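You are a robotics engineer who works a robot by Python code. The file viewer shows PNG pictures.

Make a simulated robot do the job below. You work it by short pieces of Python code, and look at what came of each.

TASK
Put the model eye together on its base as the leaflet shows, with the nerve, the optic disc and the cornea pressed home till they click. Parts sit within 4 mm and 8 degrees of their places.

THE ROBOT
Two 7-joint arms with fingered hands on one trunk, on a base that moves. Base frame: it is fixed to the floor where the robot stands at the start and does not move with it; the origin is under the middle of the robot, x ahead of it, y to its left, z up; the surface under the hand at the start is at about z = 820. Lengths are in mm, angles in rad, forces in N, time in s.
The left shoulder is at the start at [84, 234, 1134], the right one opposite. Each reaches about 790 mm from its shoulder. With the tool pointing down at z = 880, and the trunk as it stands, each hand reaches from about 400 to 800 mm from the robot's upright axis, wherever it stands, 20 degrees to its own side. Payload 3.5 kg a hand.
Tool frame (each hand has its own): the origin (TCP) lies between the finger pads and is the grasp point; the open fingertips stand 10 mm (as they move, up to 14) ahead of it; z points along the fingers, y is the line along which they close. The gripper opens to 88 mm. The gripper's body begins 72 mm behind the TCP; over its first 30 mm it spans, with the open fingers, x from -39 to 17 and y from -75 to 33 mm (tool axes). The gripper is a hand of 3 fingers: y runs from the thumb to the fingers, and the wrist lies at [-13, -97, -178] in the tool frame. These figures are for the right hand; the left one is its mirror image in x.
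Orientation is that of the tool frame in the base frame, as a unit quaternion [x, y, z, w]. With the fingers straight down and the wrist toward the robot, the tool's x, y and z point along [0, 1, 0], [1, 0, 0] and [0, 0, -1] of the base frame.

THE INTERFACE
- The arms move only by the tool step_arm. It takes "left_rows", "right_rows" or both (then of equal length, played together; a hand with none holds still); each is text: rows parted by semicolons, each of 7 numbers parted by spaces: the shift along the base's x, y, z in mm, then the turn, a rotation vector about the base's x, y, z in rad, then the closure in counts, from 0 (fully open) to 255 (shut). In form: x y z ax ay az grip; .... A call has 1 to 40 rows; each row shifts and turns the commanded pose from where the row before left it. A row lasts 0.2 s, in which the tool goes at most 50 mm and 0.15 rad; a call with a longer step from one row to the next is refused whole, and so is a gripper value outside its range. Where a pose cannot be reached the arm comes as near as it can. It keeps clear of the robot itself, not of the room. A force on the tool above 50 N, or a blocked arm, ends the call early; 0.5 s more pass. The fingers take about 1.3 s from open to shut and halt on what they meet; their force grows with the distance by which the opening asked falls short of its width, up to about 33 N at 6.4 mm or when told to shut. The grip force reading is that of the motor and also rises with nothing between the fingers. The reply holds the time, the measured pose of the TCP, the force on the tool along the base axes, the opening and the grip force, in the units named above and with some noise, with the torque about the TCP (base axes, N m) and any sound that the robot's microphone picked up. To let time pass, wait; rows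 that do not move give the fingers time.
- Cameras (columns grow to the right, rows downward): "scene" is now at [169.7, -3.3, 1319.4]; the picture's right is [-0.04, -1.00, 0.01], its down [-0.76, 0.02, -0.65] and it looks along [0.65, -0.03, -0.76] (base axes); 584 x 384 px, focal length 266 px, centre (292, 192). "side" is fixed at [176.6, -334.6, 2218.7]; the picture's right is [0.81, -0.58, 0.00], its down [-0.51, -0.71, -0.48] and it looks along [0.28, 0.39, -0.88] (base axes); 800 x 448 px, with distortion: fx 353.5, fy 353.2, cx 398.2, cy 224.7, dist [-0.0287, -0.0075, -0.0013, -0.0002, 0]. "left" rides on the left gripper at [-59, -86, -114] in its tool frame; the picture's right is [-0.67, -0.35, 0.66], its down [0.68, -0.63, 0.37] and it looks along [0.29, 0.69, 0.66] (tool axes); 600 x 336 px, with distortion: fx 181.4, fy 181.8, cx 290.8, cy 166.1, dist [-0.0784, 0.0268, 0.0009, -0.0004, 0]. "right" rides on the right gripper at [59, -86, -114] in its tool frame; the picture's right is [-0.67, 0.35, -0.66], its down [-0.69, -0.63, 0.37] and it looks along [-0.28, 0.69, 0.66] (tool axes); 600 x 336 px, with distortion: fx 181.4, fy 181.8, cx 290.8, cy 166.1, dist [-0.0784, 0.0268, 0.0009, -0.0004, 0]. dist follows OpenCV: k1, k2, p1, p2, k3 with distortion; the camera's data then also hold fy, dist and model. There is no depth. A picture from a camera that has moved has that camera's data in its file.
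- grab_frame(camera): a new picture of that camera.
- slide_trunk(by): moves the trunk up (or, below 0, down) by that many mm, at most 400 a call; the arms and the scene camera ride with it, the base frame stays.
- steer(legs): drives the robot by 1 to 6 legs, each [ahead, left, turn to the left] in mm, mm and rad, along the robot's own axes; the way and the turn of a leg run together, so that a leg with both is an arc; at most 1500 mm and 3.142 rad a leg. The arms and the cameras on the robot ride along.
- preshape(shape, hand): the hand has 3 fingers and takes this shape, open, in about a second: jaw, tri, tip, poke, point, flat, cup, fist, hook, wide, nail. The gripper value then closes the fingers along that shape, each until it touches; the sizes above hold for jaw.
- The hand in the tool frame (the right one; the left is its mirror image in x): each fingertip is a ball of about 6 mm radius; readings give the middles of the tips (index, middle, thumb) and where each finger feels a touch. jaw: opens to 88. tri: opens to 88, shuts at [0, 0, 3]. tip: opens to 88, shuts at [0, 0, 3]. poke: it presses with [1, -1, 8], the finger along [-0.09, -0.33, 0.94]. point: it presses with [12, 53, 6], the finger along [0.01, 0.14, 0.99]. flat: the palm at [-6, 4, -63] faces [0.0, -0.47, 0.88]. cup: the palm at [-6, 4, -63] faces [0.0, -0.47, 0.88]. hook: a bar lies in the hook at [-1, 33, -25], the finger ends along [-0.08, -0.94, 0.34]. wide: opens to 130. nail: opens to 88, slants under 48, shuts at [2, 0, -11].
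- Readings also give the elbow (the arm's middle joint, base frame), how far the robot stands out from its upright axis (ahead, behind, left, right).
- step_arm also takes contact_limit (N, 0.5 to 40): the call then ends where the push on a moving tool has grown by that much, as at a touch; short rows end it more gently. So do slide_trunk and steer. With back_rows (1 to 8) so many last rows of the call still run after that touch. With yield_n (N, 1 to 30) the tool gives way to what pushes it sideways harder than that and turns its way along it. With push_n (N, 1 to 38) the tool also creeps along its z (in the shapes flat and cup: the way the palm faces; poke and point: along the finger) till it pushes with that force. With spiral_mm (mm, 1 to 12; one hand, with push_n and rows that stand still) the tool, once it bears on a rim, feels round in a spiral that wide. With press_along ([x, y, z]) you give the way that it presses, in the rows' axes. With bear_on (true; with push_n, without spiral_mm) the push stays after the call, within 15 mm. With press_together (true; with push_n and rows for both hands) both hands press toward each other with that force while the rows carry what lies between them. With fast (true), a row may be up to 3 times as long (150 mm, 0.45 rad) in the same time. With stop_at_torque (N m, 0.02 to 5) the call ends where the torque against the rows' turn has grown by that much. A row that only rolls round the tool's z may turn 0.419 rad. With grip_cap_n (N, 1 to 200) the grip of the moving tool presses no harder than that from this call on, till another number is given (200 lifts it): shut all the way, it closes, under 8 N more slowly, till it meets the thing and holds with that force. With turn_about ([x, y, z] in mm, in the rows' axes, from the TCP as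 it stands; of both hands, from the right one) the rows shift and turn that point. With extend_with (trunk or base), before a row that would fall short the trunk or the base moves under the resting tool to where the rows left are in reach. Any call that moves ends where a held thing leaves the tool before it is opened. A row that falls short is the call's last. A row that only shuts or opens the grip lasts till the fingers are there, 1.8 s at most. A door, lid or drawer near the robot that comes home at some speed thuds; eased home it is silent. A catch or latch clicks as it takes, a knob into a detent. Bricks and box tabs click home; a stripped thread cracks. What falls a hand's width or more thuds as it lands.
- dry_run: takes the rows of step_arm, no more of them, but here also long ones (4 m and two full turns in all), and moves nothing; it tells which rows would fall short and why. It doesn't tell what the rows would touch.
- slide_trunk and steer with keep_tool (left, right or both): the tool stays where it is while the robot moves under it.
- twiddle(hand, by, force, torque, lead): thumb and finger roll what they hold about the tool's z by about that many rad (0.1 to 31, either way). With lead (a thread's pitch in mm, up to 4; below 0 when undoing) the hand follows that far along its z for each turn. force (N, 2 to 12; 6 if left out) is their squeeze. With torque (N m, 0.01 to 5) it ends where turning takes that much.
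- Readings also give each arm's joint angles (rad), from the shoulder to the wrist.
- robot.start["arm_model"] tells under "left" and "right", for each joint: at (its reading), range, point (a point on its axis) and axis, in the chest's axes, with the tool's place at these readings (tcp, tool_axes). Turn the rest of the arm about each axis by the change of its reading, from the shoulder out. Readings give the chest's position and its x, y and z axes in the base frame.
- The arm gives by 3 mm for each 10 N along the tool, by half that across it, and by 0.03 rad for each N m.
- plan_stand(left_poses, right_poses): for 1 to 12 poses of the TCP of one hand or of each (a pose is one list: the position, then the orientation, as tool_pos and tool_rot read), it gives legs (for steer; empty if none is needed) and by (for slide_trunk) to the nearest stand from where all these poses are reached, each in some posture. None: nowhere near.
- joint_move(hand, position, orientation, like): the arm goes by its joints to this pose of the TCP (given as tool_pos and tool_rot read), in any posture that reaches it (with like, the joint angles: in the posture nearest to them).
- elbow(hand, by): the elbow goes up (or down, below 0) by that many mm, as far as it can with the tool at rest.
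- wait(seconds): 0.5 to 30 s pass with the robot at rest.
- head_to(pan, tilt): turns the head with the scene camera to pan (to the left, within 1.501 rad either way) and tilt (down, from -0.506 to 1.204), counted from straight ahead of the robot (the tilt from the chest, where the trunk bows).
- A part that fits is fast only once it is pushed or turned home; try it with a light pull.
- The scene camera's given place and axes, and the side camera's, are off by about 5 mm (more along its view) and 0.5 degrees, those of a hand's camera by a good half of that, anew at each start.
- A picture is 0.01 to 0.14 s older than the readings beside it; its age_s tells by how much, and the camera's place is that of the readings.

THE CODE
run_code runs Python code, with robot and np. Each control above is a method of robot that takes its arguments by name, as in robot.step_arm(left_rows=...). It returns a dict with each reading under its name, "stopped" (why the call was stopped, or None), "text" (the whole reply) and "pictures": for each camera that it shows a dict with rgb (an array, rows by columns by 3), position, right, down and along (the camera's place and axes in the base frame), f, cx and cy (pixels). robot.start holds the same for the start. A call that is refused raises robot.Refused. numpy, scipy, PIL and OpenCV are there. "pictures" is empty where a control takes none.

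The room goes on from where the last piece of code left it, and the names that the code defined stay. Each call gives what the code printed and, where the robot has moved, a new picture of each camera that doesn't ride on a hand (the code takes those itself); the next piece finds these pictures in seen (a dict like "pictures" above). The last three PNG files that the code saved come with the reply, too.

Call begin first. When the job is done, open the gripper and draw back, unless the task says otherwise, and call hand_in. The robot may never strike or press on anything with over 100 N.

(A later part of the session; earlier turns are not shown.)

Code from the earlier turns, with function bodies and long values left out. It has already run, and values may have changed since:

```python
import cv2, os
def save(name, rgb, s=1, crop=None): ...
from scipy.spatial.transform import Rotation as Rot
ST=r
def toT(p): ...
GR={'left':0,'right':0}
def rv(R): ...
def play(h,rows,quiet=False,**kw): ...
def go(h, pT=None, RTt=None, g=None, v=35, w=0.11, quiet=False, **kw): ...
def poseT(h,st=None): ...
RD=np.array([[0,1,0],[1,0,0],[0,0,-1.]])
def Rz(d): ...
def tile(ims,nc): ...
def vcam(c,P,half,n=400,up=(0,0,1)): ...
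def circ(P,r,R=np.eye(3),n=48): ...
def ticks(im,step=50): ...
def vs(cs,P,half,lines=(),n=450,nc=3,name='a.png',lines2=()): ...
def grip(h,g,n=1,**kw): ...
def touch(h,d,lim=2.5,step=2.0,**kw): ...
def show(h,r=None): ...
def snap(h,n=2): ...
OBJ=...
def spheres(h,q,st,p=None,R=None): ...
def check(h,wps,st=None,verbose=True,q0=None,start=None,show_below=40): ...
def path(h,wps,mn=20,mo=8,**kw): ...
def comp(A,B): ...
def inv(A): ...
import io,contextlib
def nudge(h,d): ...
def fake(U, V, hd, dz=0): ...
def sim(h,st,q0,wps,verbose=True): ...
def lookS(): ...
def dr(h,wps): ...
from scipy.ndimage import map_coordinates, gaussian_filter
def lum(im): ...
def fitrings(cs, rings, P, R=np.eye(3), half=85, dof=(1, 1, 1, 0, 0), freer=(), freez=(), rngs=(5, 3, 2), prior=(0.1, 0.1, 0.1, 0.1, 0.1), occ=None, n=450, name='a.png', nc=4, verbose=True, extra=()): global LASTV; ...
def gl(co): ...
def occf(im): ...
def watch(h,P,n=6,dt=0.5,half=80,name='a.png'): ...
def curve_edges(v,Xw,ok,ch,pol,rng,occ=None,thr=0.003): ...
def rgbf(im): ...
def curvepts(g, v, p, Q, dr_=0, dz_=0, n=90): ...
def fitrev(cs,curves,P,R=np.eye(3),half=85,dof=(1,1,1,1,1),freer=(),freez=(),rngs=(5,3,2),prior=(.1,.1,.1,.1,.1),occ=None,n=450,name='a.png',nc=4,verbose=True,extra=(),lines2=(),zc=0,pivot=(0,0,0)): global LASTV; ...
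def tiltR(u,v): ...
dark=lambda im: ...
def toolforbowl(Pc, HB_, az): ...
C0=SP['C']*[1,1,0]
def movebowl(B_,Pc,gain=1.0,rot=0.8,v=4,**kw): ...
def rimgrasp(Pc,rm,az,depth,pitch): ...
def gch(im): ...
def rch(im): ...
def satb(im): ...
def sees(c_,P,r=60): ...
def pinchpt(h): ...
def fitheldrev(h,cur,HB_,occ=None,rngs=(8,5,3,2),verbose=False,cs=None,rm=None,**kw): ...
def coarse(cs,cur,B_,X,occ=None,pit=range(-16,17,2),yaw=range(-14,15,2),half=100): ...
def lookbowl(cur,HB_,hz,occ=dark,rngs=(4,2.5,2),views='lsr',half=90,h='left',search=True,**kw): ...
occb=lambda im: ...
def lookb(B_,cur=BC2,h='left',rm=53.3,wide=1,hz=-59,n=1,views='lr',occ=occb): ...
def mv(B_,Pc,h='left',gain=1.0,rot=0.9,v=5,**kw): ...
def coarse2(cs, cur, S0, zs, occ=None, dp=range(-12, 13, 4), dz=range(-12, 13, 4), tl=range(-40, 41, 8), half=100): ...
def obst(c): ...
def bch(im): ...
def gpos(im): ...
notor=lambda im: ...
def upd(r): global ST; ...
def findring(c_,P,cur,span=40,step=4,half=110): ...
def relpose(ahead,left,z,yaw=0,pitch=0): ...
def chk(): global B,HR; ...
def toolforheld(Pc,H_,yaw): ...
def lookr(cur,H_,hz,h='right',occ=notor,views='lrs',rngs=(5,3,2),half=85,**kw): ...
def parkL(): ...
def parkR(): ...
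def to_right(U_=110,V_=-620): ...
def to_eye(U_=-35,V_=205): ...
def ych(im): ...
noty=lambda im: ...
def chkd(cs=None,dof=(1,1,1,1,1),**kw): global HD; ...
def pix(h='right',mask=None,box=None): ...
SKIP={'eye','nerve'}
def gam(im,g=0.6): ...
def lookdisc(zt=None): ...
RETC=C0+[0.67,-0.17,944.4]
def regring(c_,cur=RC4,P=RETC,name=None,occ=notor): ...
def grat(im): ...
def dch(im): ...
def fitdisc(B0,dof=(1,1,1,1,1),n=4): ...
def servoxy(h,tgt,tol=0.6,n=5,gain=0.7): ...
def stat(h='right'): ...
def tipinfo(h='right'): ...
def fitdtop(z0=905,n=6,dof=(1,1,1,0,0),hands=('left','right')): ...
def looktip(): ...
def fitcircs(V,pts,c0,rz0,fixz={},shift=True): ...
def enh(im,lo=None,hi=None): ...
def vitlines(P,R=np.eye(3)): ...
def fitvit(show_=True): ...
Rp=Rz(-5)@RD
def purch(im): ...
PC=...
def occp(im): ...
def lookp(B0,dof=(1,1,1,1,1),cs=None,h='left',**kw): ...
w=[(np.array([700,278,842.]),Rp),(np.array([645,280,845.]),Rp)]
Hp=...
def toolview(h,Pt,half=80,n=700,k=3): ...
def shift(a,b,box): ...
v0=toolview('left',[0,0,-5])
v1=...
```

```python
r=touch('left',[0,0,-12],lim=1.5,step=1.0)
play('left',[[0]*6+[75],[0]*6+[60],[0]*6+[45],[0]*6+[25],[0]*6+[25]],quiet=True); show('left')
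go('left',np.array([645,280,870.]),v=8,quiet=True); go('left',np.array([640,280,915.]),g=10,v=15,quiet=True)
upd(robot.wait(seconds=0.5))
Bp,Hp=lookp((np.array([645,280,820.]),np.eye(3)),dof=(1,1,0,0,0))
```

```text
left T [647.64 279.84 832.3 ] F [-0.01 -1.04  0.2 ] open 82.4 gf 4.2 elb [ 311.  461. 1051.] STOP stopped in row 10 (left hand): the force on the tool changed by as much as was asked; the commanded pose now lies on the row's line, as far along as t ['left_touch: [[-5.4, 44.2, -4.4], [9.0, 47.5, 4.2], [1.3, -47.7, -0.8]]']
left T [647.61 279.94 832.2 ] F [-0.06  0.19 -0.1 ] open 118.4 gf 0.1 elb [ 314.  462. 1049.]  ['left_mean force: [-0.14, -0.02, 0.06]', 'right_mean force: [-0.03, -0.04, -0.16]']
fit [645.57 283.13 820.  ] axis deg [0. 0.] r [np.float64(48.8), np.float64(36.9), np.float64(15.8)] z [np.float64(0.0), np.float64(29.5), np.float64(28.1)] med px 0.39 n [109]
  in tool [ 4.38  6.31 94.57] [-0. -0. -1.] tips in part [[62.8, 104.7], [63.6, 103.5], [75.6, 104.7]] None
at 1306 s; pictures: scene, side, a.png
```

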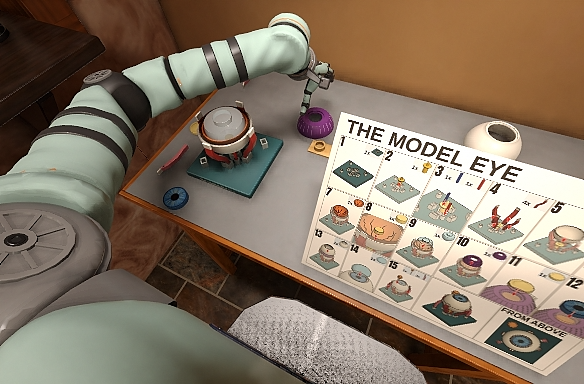

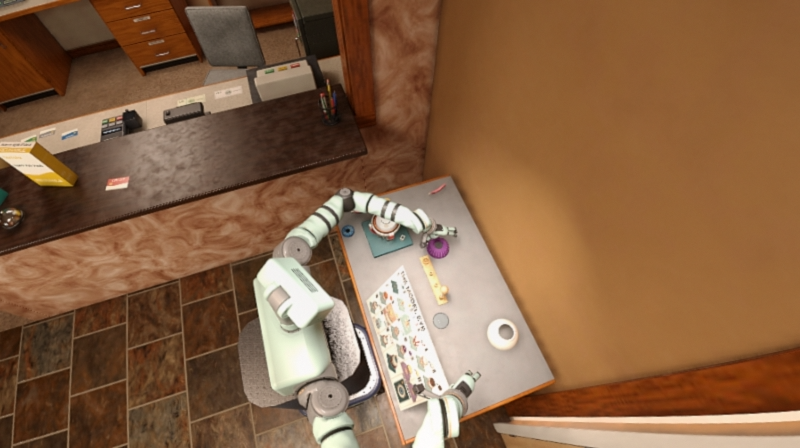

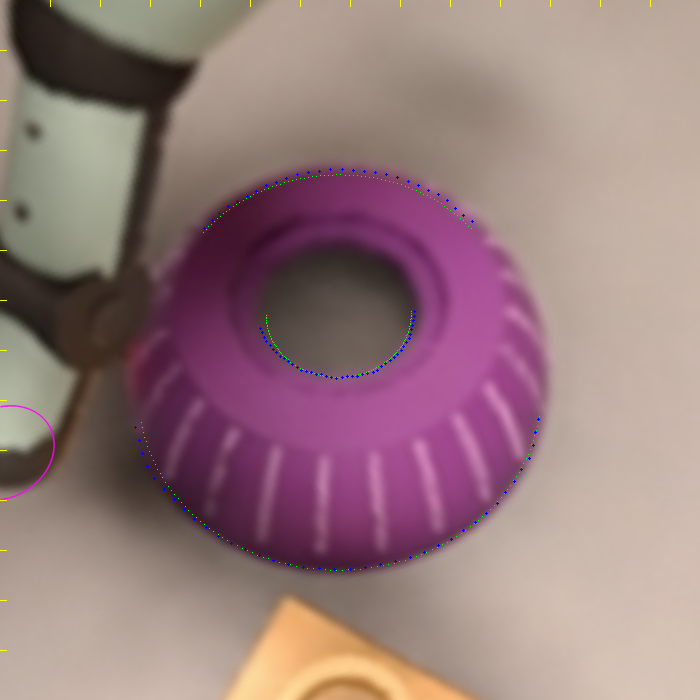

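```python
PUR=np.array([645.6,283.1,0]); OBJ['purple']=[645.6,283.1,50,852]
go('left',np.array([620,300,990.]),v=20,quiet=True)
upd(robot.slide_trunk(by=95)); show('left'); print(ST['left_joint angles'],ST['chest position'])
q0=np.array(ST['left_joint angles']); Rl=Rz(-43.4)@RD
for (U,V_,hd_,dz) in [(-10,130,0,0),(-20,160,0,0)]:
    st=fake(U,V_,hd_,dz); print('== stand',U,V_,hd_,dz)
    w=[(np.array([600,380,1080.]),Rl),(PUR+[0,0,950],Rl),(PUR+[0,0,829],Rl),(PUR+[0,0,985],Rl),(C0+[0,0,985],Rl),(C0+[0,0,952],Rl)]
    sim('left',st,q0,w)
    sim('right',st,np.array(ST['right_joint angles']),[(np.array([400,100,1250.]),Rz(20)@RD),(np.array([375,262,1200.]),Rz(35)@RD),(np.array([375,262,1040.]),Rz(35)@RD)])
```

```text
left T [ 621.55  300.83 1082.4 ] F [0.19 0.06 0.1 ] open 125.2 gf 0.0 elb [ 288.  486. 1226.]  
[1.14, 1.011, -0.862, 1.548, 1.44, -1.433, 1.08] [23.2, 45.1, 1249.8]
== stand -10 130 0 0
[ 600.  380. 1080.] ik 0.000 {} elb [ 270.  545. 1208.] q [ 1.12  0.91 -0.73  1.21  1.88 -1.38  0.03]
[646. 283. 950.] ik 0.002 {} elb [ 308.  433. 1158.] q [ 1.14  0.49 -0.8   0.73  1.66 -1.09 -0.22]
[646. 283. 829.] ik 0.079 {'mN': (28, 'wrist'), 'eye': (20, 'wrist'), 'ftable': (3, 'finger')} elb [ 307.  382. 1138.] q [ 1.2   0.34 -1.6   0.35  2.53 -0.64 -0.79]
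[646. 283. 985.] ik 0.047 {'eye': (36, 'wrist'), 'ftable': (20, 'finger')} elb [ 324.  445. 1251.] q [ 1.5   0.65 -1.72  0.83  2.44 -0.74 -0.37]
[456. 418. 985.] ik 0.000 {'mE': (37, 'finger'), 'mN': (24, 'finger'), 'mW': (34, 'finger'), 'mS': (39, 'finger'), 'eye': (7, 'finger')} elb [ 197.  609. 1337.] q [ 1.65  1.4  -2.09  1.86  2.02 -0.31 -0.23]
[456. 418. 952.] ik 0.000 {'mE': (29, 'finger'), 'mN': (25, 'finger'), 'mW': (31, 'finger'), 'mS': (31, 'finger'), 'eye': (-1, 'finger')} elb [ 209.  605. 1320.] q [ 1.57  1.34 -2.09  1.81  1.99 -0.23 -0.26]
[ 400.  100. 1250.] ik 0.000 {} elb [ 295. -224. 1360.] q [ 1.74  0.88 -1.01  2.03  1.97 -1.87  1.8 ]
[ 375.  262. 1200.] ik 0.000 {} elb [ 330.  -85. 1323.] q [ 1.75  0.39 -1.07  1.77  1.73 -1.77  1.68]
[ 375.  262. 1040.] ik 0.000 {} elb [ 330.  -90. 1214.] q [ 1.44  0.31 -1.28  1.81  1.29 -1.61  1.69]
== stand -20 160 0 0
[ 600.  380. 1080.] ik 0.000 {} elb [ 273.  555. 1208.] q [ 1.16  0.84 -0.75  1.17  1.84 -1.37  0.07]
[646. 283. 950.] ik 0.000 {} elb [ 307.  427. 1167.] q [ 1.21  0.38 -0.8   0.58  1.65 -1.06 -0.27]
[646. 283. 829.] ik 0.119 {'mE': (37, 'cam'), 'mN': (22, 'wrist'), 'eye': (12, 'wrist'), 'ftable': (5, 'finger')} elb [ 297.  391. 1136.] q [ 1.21  0.27 -1.57  0.28  2.51 -0.63 -0.79]
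[646. 283. 985.] ik 0.084 {'eye': (30, 'wrist'), 'ftable': (22, 'finger')} elb [ 321.  442. 1243.] q [ 1.51  0.53 -1.72  0.69  2.47 -0.77 -0.36]
[456. 418. 985.] ik 0.001 {'mE': (37, 'finger'), 'mN': (24, 'finger'), 'mW': (34, 'finger'), 'mS': (39, 'finger'), 'eye': (7, 'finger')} elb [ 215.  612. 1353.] q [ 1.78  1.27 -2.24  1.85  1.97 -0.21 -0.12]
[456. 418. 952.] ik 0.000 {'mE': (29, 'finger'), 'mN': (25, 'finger'), 'mW': (31, 'finger'), 'mS': (31, 'finger'), 'eye': (-1, 'finger')} elb [ 229.  605. 1337.] q [ 1.71  1.21 -2.26  1.81  1.92 -0.11 -0.13]
[ 400.  100. 1250.] ik 0.000 {} elb [ 275. -219. 1351.] q [ 1.68  0.96 -0.97  2.05  1.97 -1.86  1.71]
[ 375.  262. 1200.] ik 0.000 {} elb [ 321.  -84. 1318.] q [ 1.71  0.48 -1.05  1.83  1.74 -1.77  1.65]
[ 375.  262. 1040.] ik 0.000 {} elb [ 319.  -91. 1206.] q [ 1.38  0.39 -1.24  1.88  1.28 -1.62  1.64]
at 1310 s; pictures: scene, side
```

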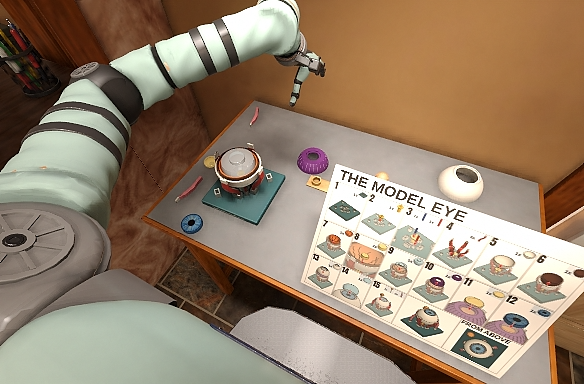

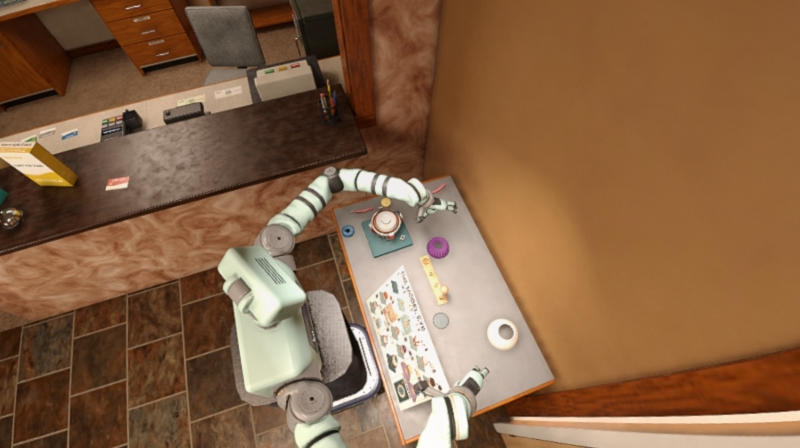

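```python
Rq=Rz(-15)@RD
for (U,V_,hd_,dz) in [(20,52,0,0),(20,110,0,0),(20,110,0,-30)]:
    st=fake(U,V_,hd_,dz); print('== stand',U,V_,hd_,dz)
    w=[(PUR+[0,0,950],Rq),(PUR+[0,0,829],Rq),(PUR+[0,0,985],Rq),(C0+[0,0,985],Rl),(C0+[0,0,952],Rl)]
    sim('left',st,q0,w)
    sim('right',st,np.array(ST['right_joint angles']),[(np.array([400,100,1250.]),Rz(20)@RD),(np.array([375,252,1200.]),Rz(35)@RD),(np.array([375,252,1040.]),Rz(35)@RD)])
```

```text
== stand 20 52 0 0
[646. 283. 950.] ik 0.002 {} elb [ 297.  445. 1153.] q [ 1.    0.78 -0.91  1.23  1.28 -1.06  0.64]
[646. 283. 829.] ik 0.002 {'mE': (35, 'fore'), 'eye': (24, 'fore'), 'ftable': (-1, 'finger')} elb [ 296.  398. 1102.] q [ 0.91  0.58 -0.95  0.87  1.18 -0.74  0.39]
[646. 283. 985.] ik 0.000 {'eye': (39, 'fore'), 'ftable': (19, 'finger')} elb [ 300.  451. 1169.] q [ 1.04  0.82 -0.89  1.28  1.33 -1.14  0.68]
[456. 418. 985.] ik 0.000 {'mE': (36, 'finger'), 'mN': (34, 'finger'), 'mW': (36, 'finger'), 'mS': (36, 'finger'), 'eye': (7, 'finger')} elb [ 128.  583. 1225.] q [ 0.45  1.48 -0.62  1.81  1.97 -0.89 -0.24]
[456. 418. 952.] ik 0.002 {'mE': (29, 'finger'), 'mN': (25, 'finger'), 'mW': (31, 'finger'), 'mS': (31, 'finger'), 'eye': (-1, 'finger')} elb [ 130.  580. 1204.] q [ 0.42  1.42 -0.64  1.77  1.91 -0.85 -0.28]
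[ 400.  100. 1250.] ik 0.000 {} elb [ 339. -228. 1385.] q [ 1.89  0.66 -1.1   1.95  1.97 -1.89  1.98]
[ 375.  252. 1200.] ik 0.000 {} elb [ 345.  -95. 1335.] q [ 1.86  0.19 -1.1   1.6   1.72 -1.76  1.75]
[ 375.  252. 1040.] ik 0.000 {} elb [ 351.  -97. 1234.] q [ 1.57  0.1  -1.34  1.64  1.31 -1.59  1.79]
== stand 20 110 0 0
[646. 283. 950.] ik 0.002 {} elb [ 313.  473. 1150.] q [ 1.05  0.69 -0.95  1.23  1.2  -1.1   0.79]
[646. 283. 829.] ik 0.002 {'mE': (35, 'fore'), 'eye': (22, 'fore'), 'ftable': (-1, 'finger')} elb [ 306.  428. 1102.] q [ 0.95  0.49 -1.01  0.87  1.06 -0.77  0.58]
[646. 283. 985.] ik 0.000 {'eye': (37, 'fore'), 'ftable': (19, 'finger')} elb [ 316.  480. 1166.] q [ 1.09  0.72 -0.93  1.28  1.26 -1.19  0.83]
[456. 418. 985.] ik 0.000 {'mE': (36, 'finger'), 'mN': (34, 'finger'), 'mW': (36, 'finger'), 'mS': (36, 'finger'), 'eye': (7, 'finger')} elb [ 150.  634. 1218.] q [ 0.57  1.42 -0.73  1.94  1.75 -0.88  0.04]
[456. 418. 952.] ik 0.000 {'mE': (29, 'finger'), 'mN': (25, 'finger'), 'mW': (31, 'finger'), 'mS': (31, 'finger'), 'eye': (-1, 'finger')} elb [ 151.  631. 1198.] q [ 0.53  1.37 -0.76  1.89  1.68 -0.83  0.  ]
[ 400.  100. 1250.] ik 0.000 {} elb [ 327. -227. 1376.] q [ 1.81  0.84 -1.04  2.09  2.01 -1.89  1.93]
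[ 375.  252. 1200.] ik 0.000 {} elb [ 357.  -93. 1334.] q [ 1.8   0.36 -1.09  1.82  1.75 -1.79  1.79]
[ 375.  252. 1040.] ik 0.000 {} elb [ 361.  -95. 1223.] q [ 1.48  0.27 -1.32  1.87  1.3  -1.66  1.82]
== stand 20 110 0 -30
[646. 283. 950.] ik 0.002 {} elb [ 319.  485. 1132.] q [ 1.09  0.74 -0.93  1.32  1.24 -1.19  0.85]
[646. 283. 829.] ik 0.002 {'mE': (30, 'fore'), 'eye': (16, 'fore'), 'ftable': (-1, 'finger')} elb [ 310.  451. 1079.] q [ 0.97  0.58 -0.99  1.05  1.06 -0.88  0.7 ]
[646. 283. 985.] ik 0.000 {'eye': (31, 'fore'), 'ftable': (19, 'finger')} elb [ 323.  489. 1148.] q [ 1.14  0.77 -0.91  1.36  1.31 -1.27  0.88]
[456. 418. 985.] ik 0.000 {'mE': (36, 'finger'), 'mN': (34, 'finger'), 'mW': (36, 'finger'), 'mS': (36, 'finger'), 'eye': (7, 'finger')} elb [ 149.  638. 1204.] q [ 0.58  1.49 -0.65  1.99  1.82 -0.93  0.07]
[456. 418. 952.] ik 0.000 {'mE': (29, 'finger'), 'mN': (25, 'finger'), 'mW': (31, 'finger'), 'mS': (31, 'finger'), 'eye': (-1, 'finger')} elb [ 151.  636. 1185.] q [ 0.54  1.43 -0.68  1.96  1.74 -0.88  0.05]
[ 400.  100. 1250.] ik 0.000 {} elb [ 326. -225. 1365.] q [ 1.91  0.86 -1.02  2.05  2.1  -1.92  1.92]
[ 375.  252. 1200.] ik 0.000 {} elb [ 358.  -91. 1326.] q [ 1.89  0.39 -1.06  1.8   1.84 -1.82  1.8 ]
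[ 375.  252. 1040.] ik 0.000 {} elb [ 370.  -93. 1217.] q [ 1.58  0.29 -1.28  1.9   1.4  -1.7   1.86]
at 1310 s; pictures: none, as the robot has not moved
```

```python
SKIP.clear(); SKIP.update({'nerve'})
path('left',[(C0+[0,0,1060],Rl),(C0+[0,0,1005],Rl)],v=25,w=0.08)
wr=[(np.array([400,100,1250.]),Rz(20)@RD),(np.array([375,245,1200.]),Rz(35)@RD),(np.array([375,245,1045.]),Rz(35)@RD)]
o=check('right',wr); dr('right',wr)
SL=spheres('left',ST['left_joint angles'],ST)
for e,b,q in o:
    B_=spheres('right',q,ST); print(min((np.linalg.norm(a-b)-ra-rb,na,nb) for a,ra,na in SL for b,rb,nb in B_))
```

```text
left T [ 456.35  417.64 1003.7 ] F [-0.6  -0.07 -0.2 ] open 125.2 gf 0.0 elb [ 125.  586. 1232.]  
[ 400.  100. 1250.] ik 0.000 {} elb [ 340. -227. 1389.] q [ 1.91  0.66 -1.1   1.96  1.99 -1.9   2.  ]
[ 375.  245. 1200.] ik 0.000 {} elb [ 348. -100. 1339.] q [ 1.87  0.21 -1.1   1.63  1.73 -1.77  1.78]
[ 375.  245. 1045.] ik 0.000 {} elb [ 355. -101. 1240.] q [ 1.58  0.12 -1.33  1.68  1.33 -1.61  1.82]
every row is in reach
(np.float64(275.7195830345798), 'upper', 'cam')
(np.float64(155.0520995667087), 'flange', 'finger')
(np.float64(113.94876099496904), 'knuckle', 'finger')
at 1314 s; pictures: scene, side
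```

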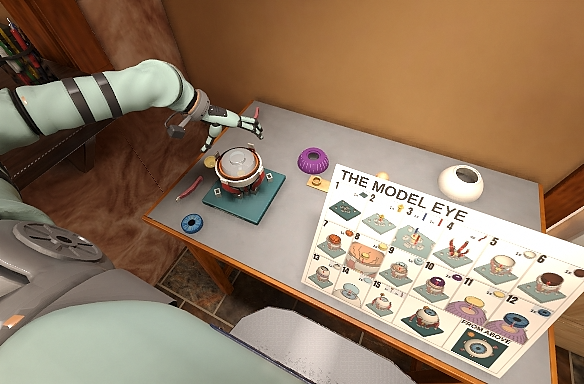

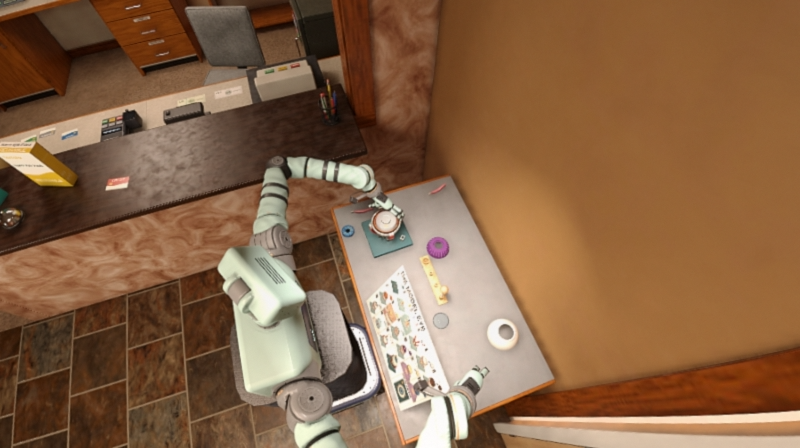

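```python
GR['right']=200
wr=[(np.array([400,100,1250.]),Rz(20)@RD),(np.array([365,235,1200.]),Rz(35)@RD),(np.array([365,235,1050.]),Rz(35)@RD)]
path('right',wr,v=30,w=0.08)
def gapalong(h,wps,n=5):
    o_='right' if h=='left' else 'left'; S=spheres(o_,ST[o_+'_joint angles'],ST); p0,R0=poseT(h); W=[]
    for p,R in wps:
        for t in np.linspace(0,1,n+1)[1:]: W.append((p0+(p-p0)*t,Rot.from_rotvec(rv(R@R0.T)*t).as_matrix()@R0))
        p0,R0=p,R
    g=[]
    for (e,b,q),w_ in zip(check(h,W,verbose=False),W):
        B_=spheres(h,q,ST); g.append(min((round(np.linalg.norm(a-b_)-ra-rb),na,nb) for a,ra,na in S for b_,rb,nb in B_)+(w_[0].round().tolist(),))
    print('min gap',min(g))
gapalong('left',[(PUR+[0,0,985],Rq),(PUR+[0,0,829],Rq)])
upd(robot.wait(seconds=0.5))
cl=regring(snap('left',3),occ=None,name='b.png'); cr=regring(snap('right',3),occ=None,name='c.png')
V=vs([cl,cr],C0+[0,0,945],80,n=650,nc=2,lines=[circ(RETC,50.2),circ(RETC+[0,0,1.9],55.2),circ(RETC+[0,0,-5],60.7)])
```

```text
right T [ 364.34  235.13 1051.5 ] F [-0.23 -0.28  1.  ] open 19.1 gf 0.1 elb [ 363. -112. 1251.]  
min gap (65, 'cam', 'upper', [646.0, 283.0, 829.0])
left ring seen at [1.05 1.01]
right ring seen at [2.24 3.  ]
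at 1323 s; pictures: scene, side, b.png, c.png, a.png
```

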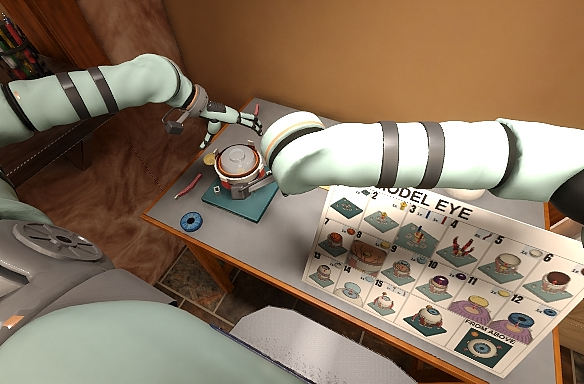

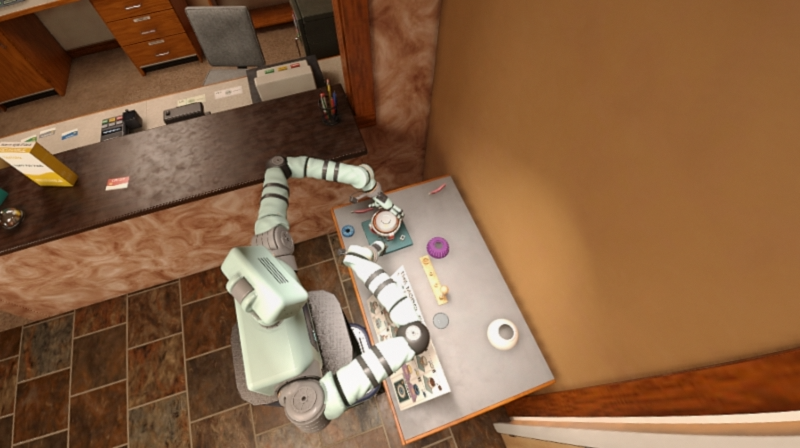

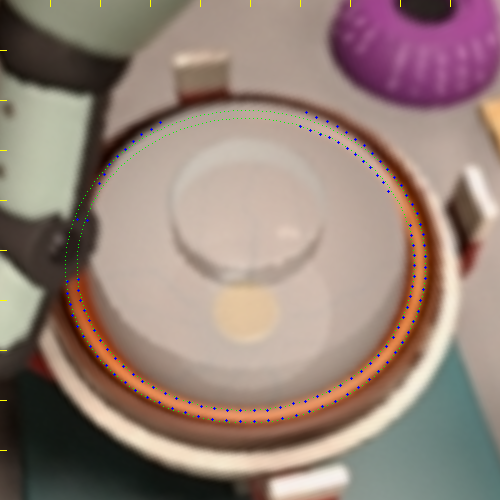

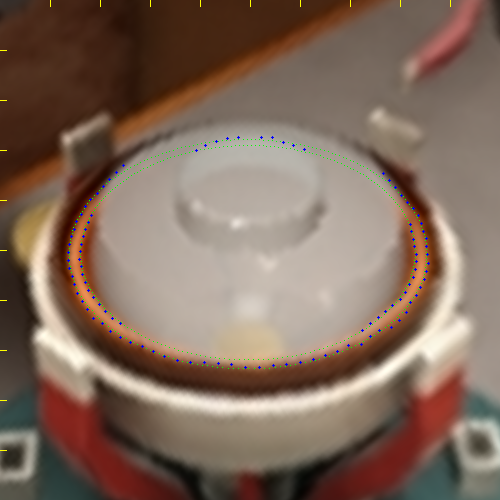

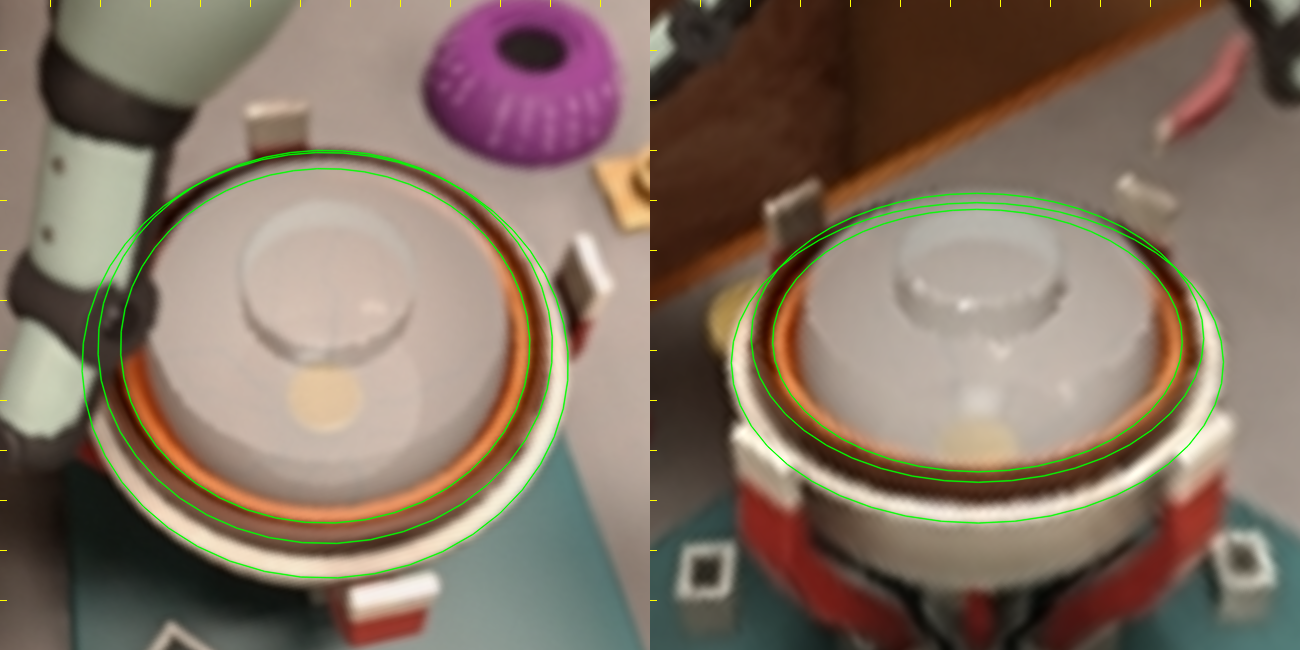

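```python
WR=[dict(r=55.6,z=-5,ch=lum,pol=-1,arc=(0.15,1),thr=0.004)]
b=fitrev([cl,cr],WR,RETC,dof=(1,1,0,0,0),freer=[0],rngs=(3,2),half=80,n=650,name='b.png',prior=(.02,)*5)
RDP=cr['dpos'].copy(); LDP=cl['dpos'].copy()
path('left',[(PUR+[0,0,1000],Rq),(PUR+[0,0,900],Rq)],v=30,w=0.09)
upd(robot.wait(seconds=0.5))
def occp(im):
    a=np.asarray(im,np.float32); m=(a[...,1]>a[...,0]-4)&(lum(im)>0.3)
    return cv2.dilate(cv2.erode(m.astype(np.uint8),np.ones((7,7))),np.ones((25,25)))
Bp,Hp=lookp((PUR+[0,0,820],np.eye(3)),dof=(1,1,0,0,0))
```

```text
fit [456.39 418.   944.4 ] axis deg [0. 0.] r [np.float64(56.3)] z [np.float64(-5.0)] med px 0.17 n [39, 41]
left T [643.23 283.86 900.2 ] F [0.92 0.06 0.6 ] open 125.2 gf 0.0 elb [ 293.  433. 1127.]  
fit [644.5  282.94 820.  ] axis deg [0. 0.] r [np.float64(48.8), np.float64(36.9), np.float64(15.8)] z [np.float64(0.0), np.float64(29.5), np.float64(28.1)] med px 0.34 n [111]
  in tool [-1.11  1.2  80.4 ] [ 0.01  0.   -1.  ] tips in part [[66.7, 91.0], [68.6, 89.9], [71.1, 91.4]] None
at 1328 s; pictures: scene, side, b.png, a.png
```

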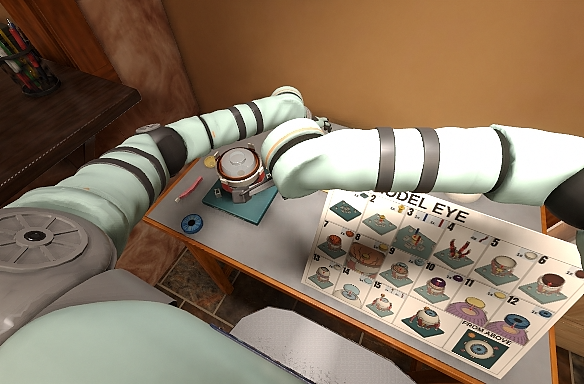

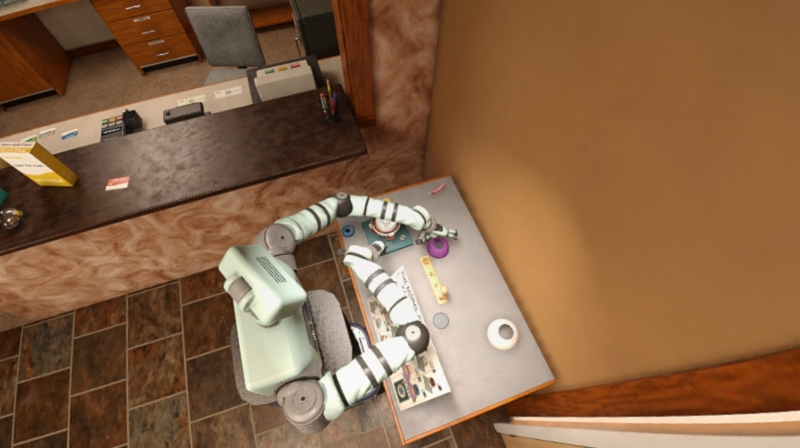

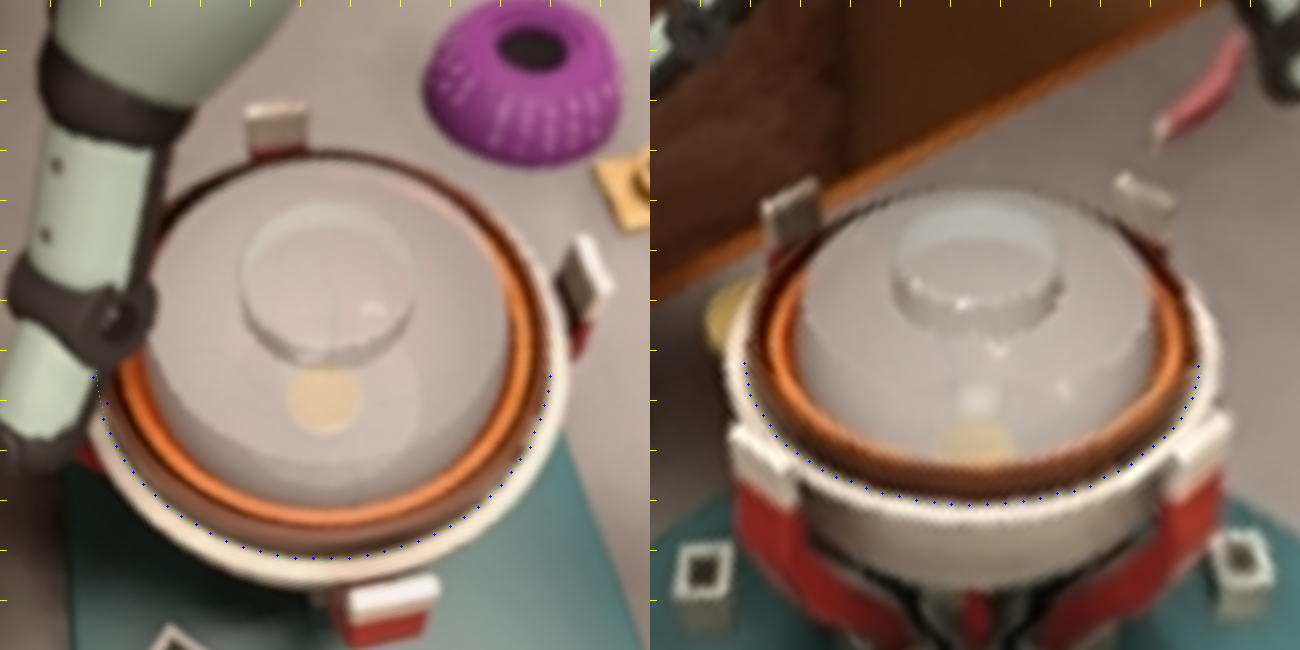

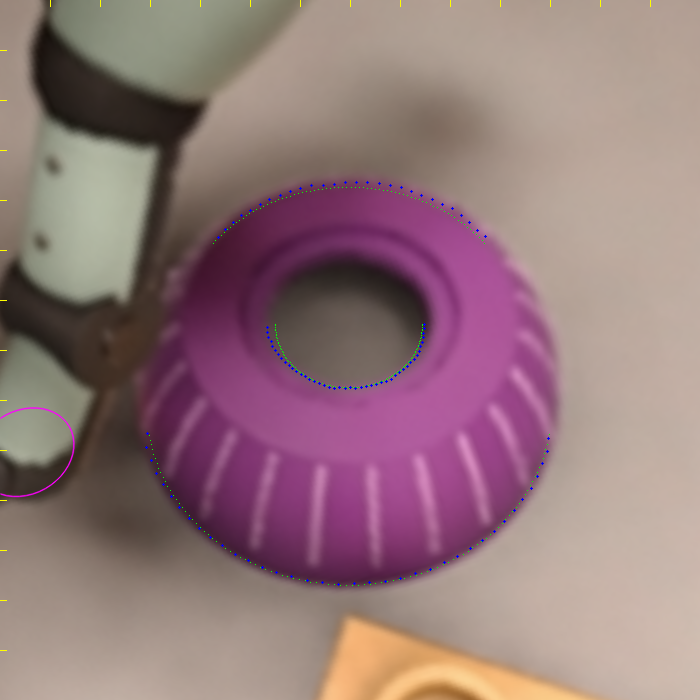

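```python
WR[0]['r']=56.3; WRC=np.array([456.39,418.0,944.4])
PUR=np.r_[Bp[0][:2],0]; SKIP.add('purple')
pt=PUR-Rq@np.array([1.5,-0.5,0])
go('left',pt+[0,0,860],Rq,g=25,v=12,quiet=True); go('left',pt+[0,0,829.5],Rq,g=35,v=6,quiet=True,contact_limit=2.5); show('left')
upd(robot.wait(seconds=0.5))
Bp,Hp=lookp((PUR+[0,0,820],np.eye(3)),dof=(1,1,0,0,0)); print(ST['left_fingertips'],ST['left_elbow'])
```

```text
left T [644.99 283.54 830.4 ] F [ 0.13  0.98 -0.7 ] open 112.5 gf 0.0 elb [ 291.  409. 1098.]  
fit [645.8  283.18 820.  ] axis deg [0. 0.] r [np.float64(48.8), np.float64(36.9), np.float64(15.8)] z [np.float64(0.0), np.float64(29.5), np.float64(28.1)] med px 0.42 n [86]
  in tool [ 0.2   0.67 10.6 ] [-0.01  0.01 -1.  ] tips in part [[61.5, 15.7], [62.1, 14.9], [63.3, 16.1]] None
[[-4.7, 62.1, -4.8], [9.3, 62.2, -4.1], [0.2, -62.5, -5.8]] [395.0, 309.9, 1098.4]
at 1331 s; pictures: scene, side, a.png
```

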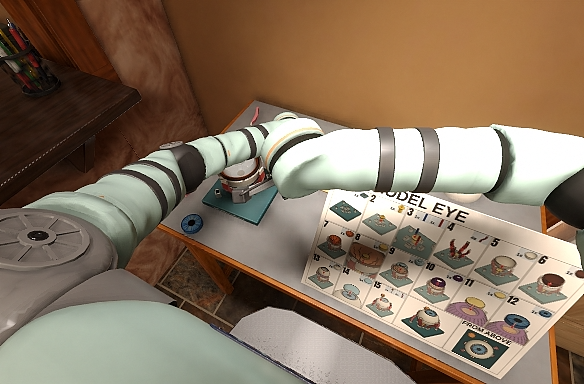

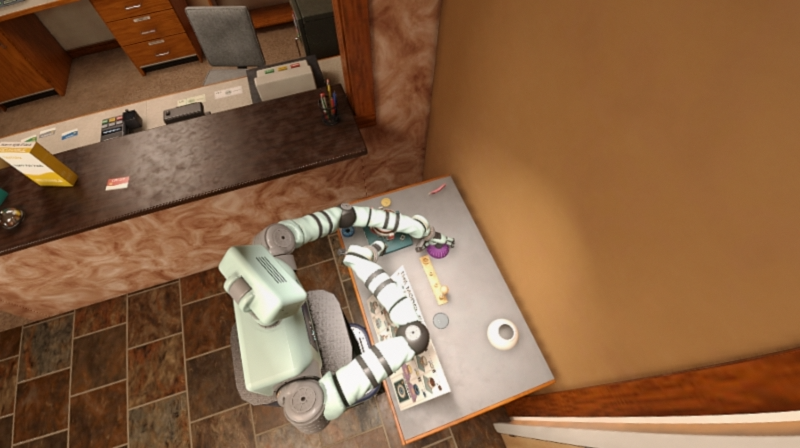

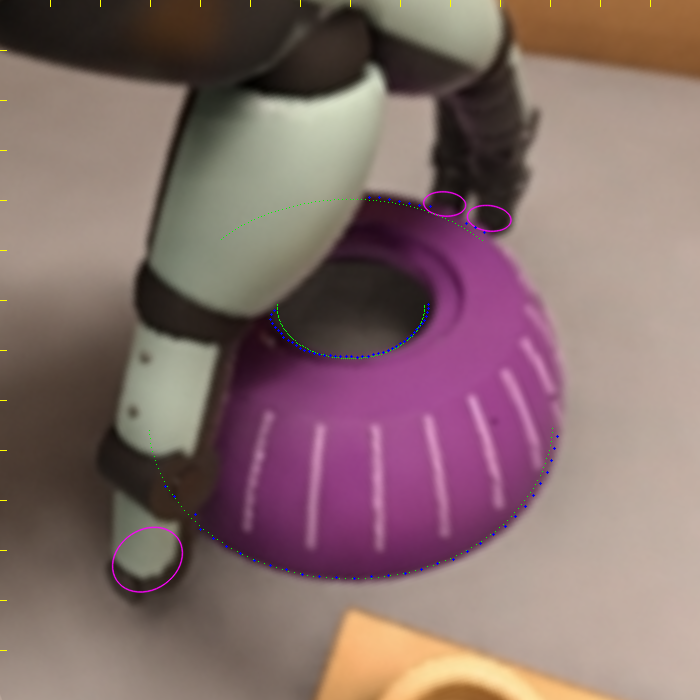

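```python
nudge('left',[0,-1.2,-1.5]); show('left')
grip('left',100,1,grip_cap_n=4.5); grip('left',100,2); show('left'); print(ST['left_fingertips'])
go('left',poseT('left')[0]+[0,0,10],v=4,quiet=True); show('left'); print(ST['left_fingertips'])
Bp,Hp=lookp(comp(poseT('left'),(np.array([1.3,-1.5,6.5]),Hp[1])))
```

```text
left T [644.9  280.29 828.  ] F [ 0.32 -0.01 -0.4 ] open 112.6 gf 0.1 elb [ 292.  404. 1099.]  ['left_mean force: [-0.11, -0.14, 0.17]', 'right_mean force: [0.17, 0.16, -0.22]']
left T [643.85 281.02 827.4 ] F [-0.72  0.31  0.4 ] open 93.1 gf 4.9 elb [ 292.  403. 1098.]  ['left_mean force: [-0.15, -0.14, 0.31]', 'left_touch: [[-5.2, 47.4, -0.2], [8.7, 47.6, 3.0], [0.5, -46.2, -2.9]]', 'right_mean force: [0.11, 0.2, -0.06]']
[[-5.2, 52.4, 0.8], [8.9, 52.4, 1.4], [0.5, -52.4, -0.1]]
left T [645.55 281.62 838.5 ] F [ 0.51  0.05 -0.4 ] open 93.1 gf 4.8 elb [ 291.  409. 1102.]  ['left_touch: [[-4.8, 47.3, -0.1], [9.2, 47.6, 3.0], [0.5, -46.5, -2.8]]']
[[-5.2, 52.4, 0.8], [8.9, 52.4, 1.4], [0.7, -52.3, 0.6]]
fit [644.5  282.47 834.65] axis deg [-2.33 -0.85] r [np.float64(48.8), np.float64(36.9), np.float64(15.8)] z [np.float64(0.0), np.float64(29.5), np.float64(28.1)] med px 0.2 n [72]
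  in tool [ 0.58 -1.25  3.84] [-0.03 -0.03 -1.  ] tips in part [[54.0, 1.6], [54.3, 0.5], [50.9, 4.8]] [[-4.8, 47.3, -0.1], [9.2, 47.6, 3.0], [0.5, -46.5, -2.8]]
at 1335 s; pictures: scene, side, a.png
```

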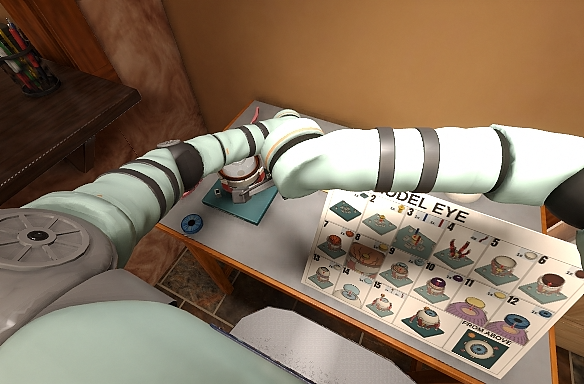

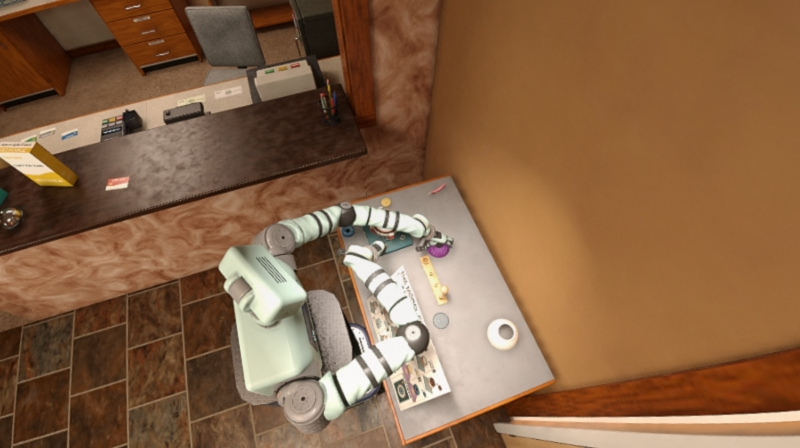

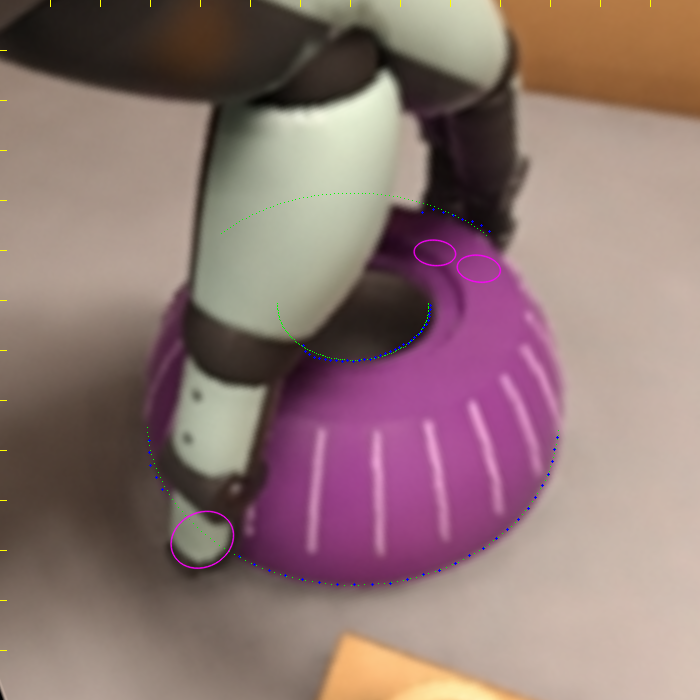

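```python
Hp=(np.array([1.2,-1.0,7.0]),Hp[1]*0+np.diag([1.,-1,-1]))
tgt=RETC*[1,1,0]-LDP-Rl@np.array([1.2,-1.0,0])
go('left',np.r_[poseT('left')[0][:2],992],v=20,quiet=True)
go('left',tgt+[0,0,992],Rl,v=20,w=0.06,quiet=True); show('left')
def regw(c,name=None):
    c.pop('dpos',None)
    B_=fitrev([c],WR,WRC,dof=(1,1,0,0,0),rngs=(3.5,2.5,2),n=500,half=75,occ=occp,name=name,verbose=False,prior=(.02,)*5); c['dpos']=-(B_[0]-WRC); print(c['hand'],'white rim seen at',(B_[0]-WRC)[:2]); return c
def lookp2(Hp,reg=True):
    cl=snap('left',1); cr=snap('right',1)
    if reg: regw(cl,'b.png')
    else: cl['dpos']=LDP
    cr['dpos']=RDP
    B0=comp(poseT('left'),Hp); B0=(B0[0]+cl['dpos'],B0[1])
    B_=fitrev([cl,cr],PC,*B0,half=80,n=700,zc=0,rngs=(4,3,2),prior=(.05,)*5,occ=occp,lines2=[circ(RETC,50.2)])
    H_=comp(inv(poseT('left')),(B_[0]-cl['dpos'],B_[1])); print('  base rel. seat',B_[0]-RETC,'in tool',H_[0],H_[1][:,2],ST.get('left_touch'),toT(ST['left_contact_force']))
    return B_,H_
Bp,Hp=lookp2(Hp,reg=False)
```

```text
left T [456.08 415.37 992.  ] F [0.19 0.06 0.5 ] open 90.8 gf 4.2 elb [ 124.  585. 1226.]  ['left_touch: [[-5.1, 45.8, -4.3], [8.7, 47.8, 2.9], [-0.9, -45.0, -6.9]]']
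fit [454.99 413.37 984.87] axis deg [ 0.56 -1.54] r [np.float64(48.8), np.float64(36.9), np.float64(15.8)] z [np.float64(0.0), np.float64(29.5), np.float64(28.1)] med px 0.31 n [51, 110]
  base rel. seat [-1.35 -4.07 40.47] in tool [-0.72  0.64  7.13] [-0.02  0.03 -1.  ] [[-5.1, 45.8, -4.3], [8.7, 47.8, 2.9], [-0.9, -45.0, -6.9]] [0.19 0.06 0.5 ]
at 1341 s; pictures: scene, side, a.png
```

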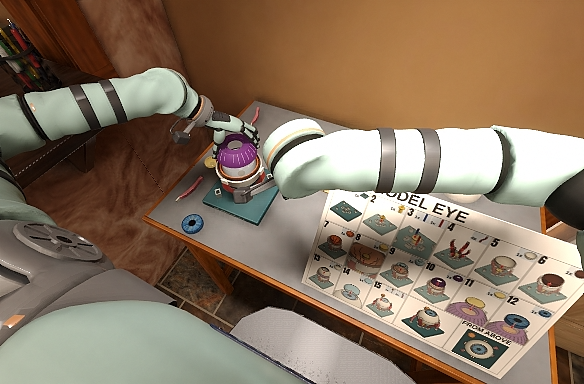

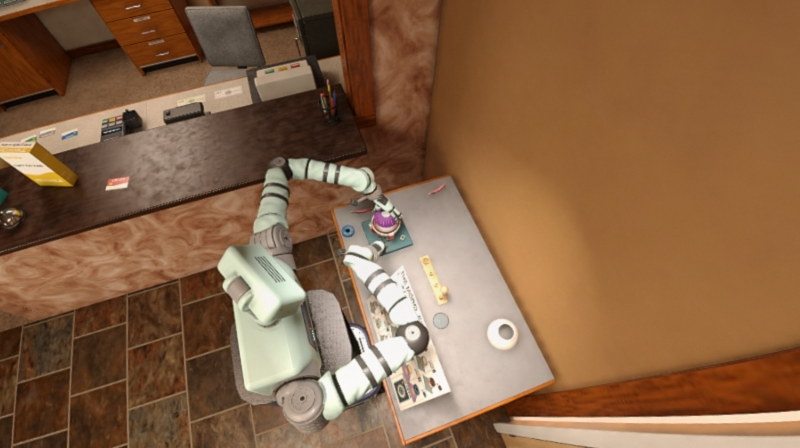

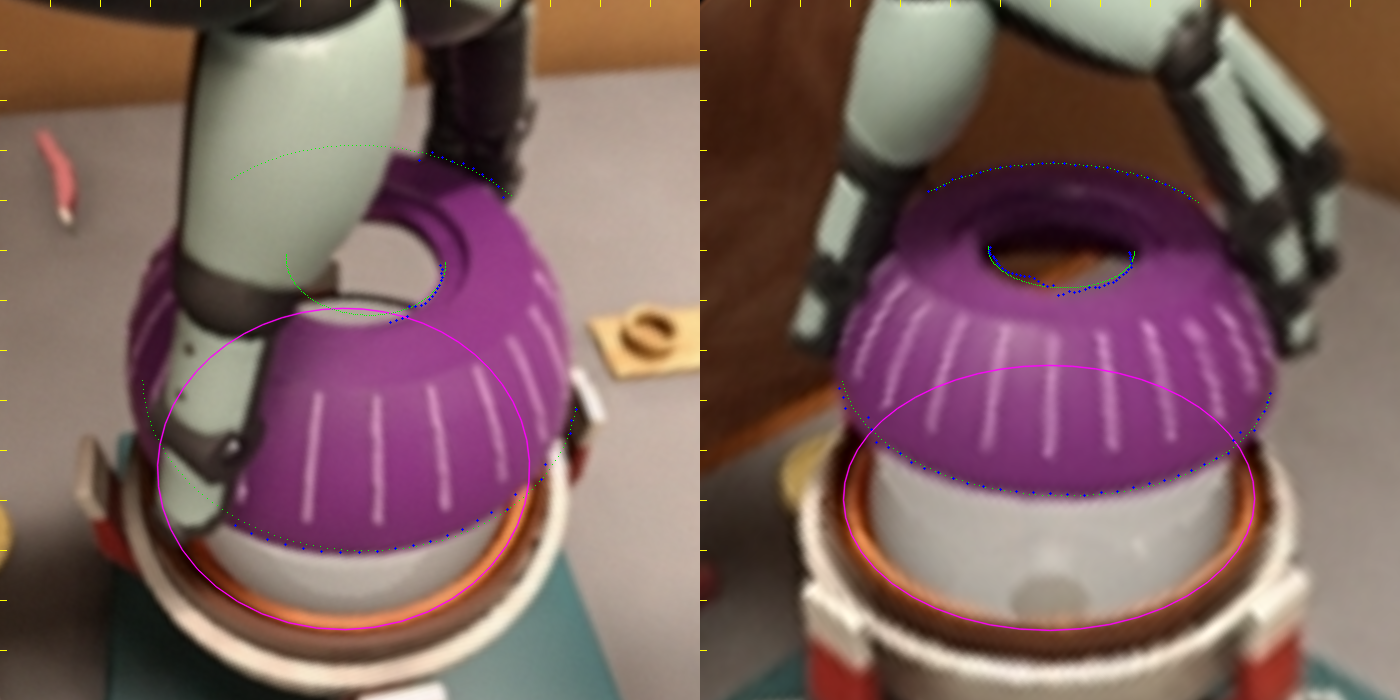

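```python
def purb(im):
    a=gaussian_filter(np.asarray(im,np.float32),(1.5,1.5,0)); return np.clip((a[...,2]-a[...,1])/(a.sum(-1)/3+15),-0.08,0.35)
for c_ in PC: c_['ch']=purb
PC[0]['r']=49.3; PC[1]['r']=37.3; PC[2]['r']=16.3
Bp,Hp=lookp2((np.array([1.2,-1.0,7.0]),np.diag([1.,-1,-1])),reg=True)
```

```text
left white rim seen at [0.64 0.14]
fit [456.48 415.11 983.24] axis deg [-0.19 -1.14] r [np.float64(49.3), np.float64(37.3), np.float64(16.3)] z [np.float64(0.0), np.float64(29.5), np.float64(28.1)] med px 0.3 n [70, 101]
  base rel. seat [ 0.14 -2.32 38.84] in tool [0.67 0.83 8.76] [-0.02  0.01 -1.  ] [[-5.1, 45.8, -4.3], [8.7, 47.8, 2.9], [-0.9, -45.0, -6.9]] [0.19 0.06 0.5 ]
at 1341 s; pictures: b.png, a.png
```

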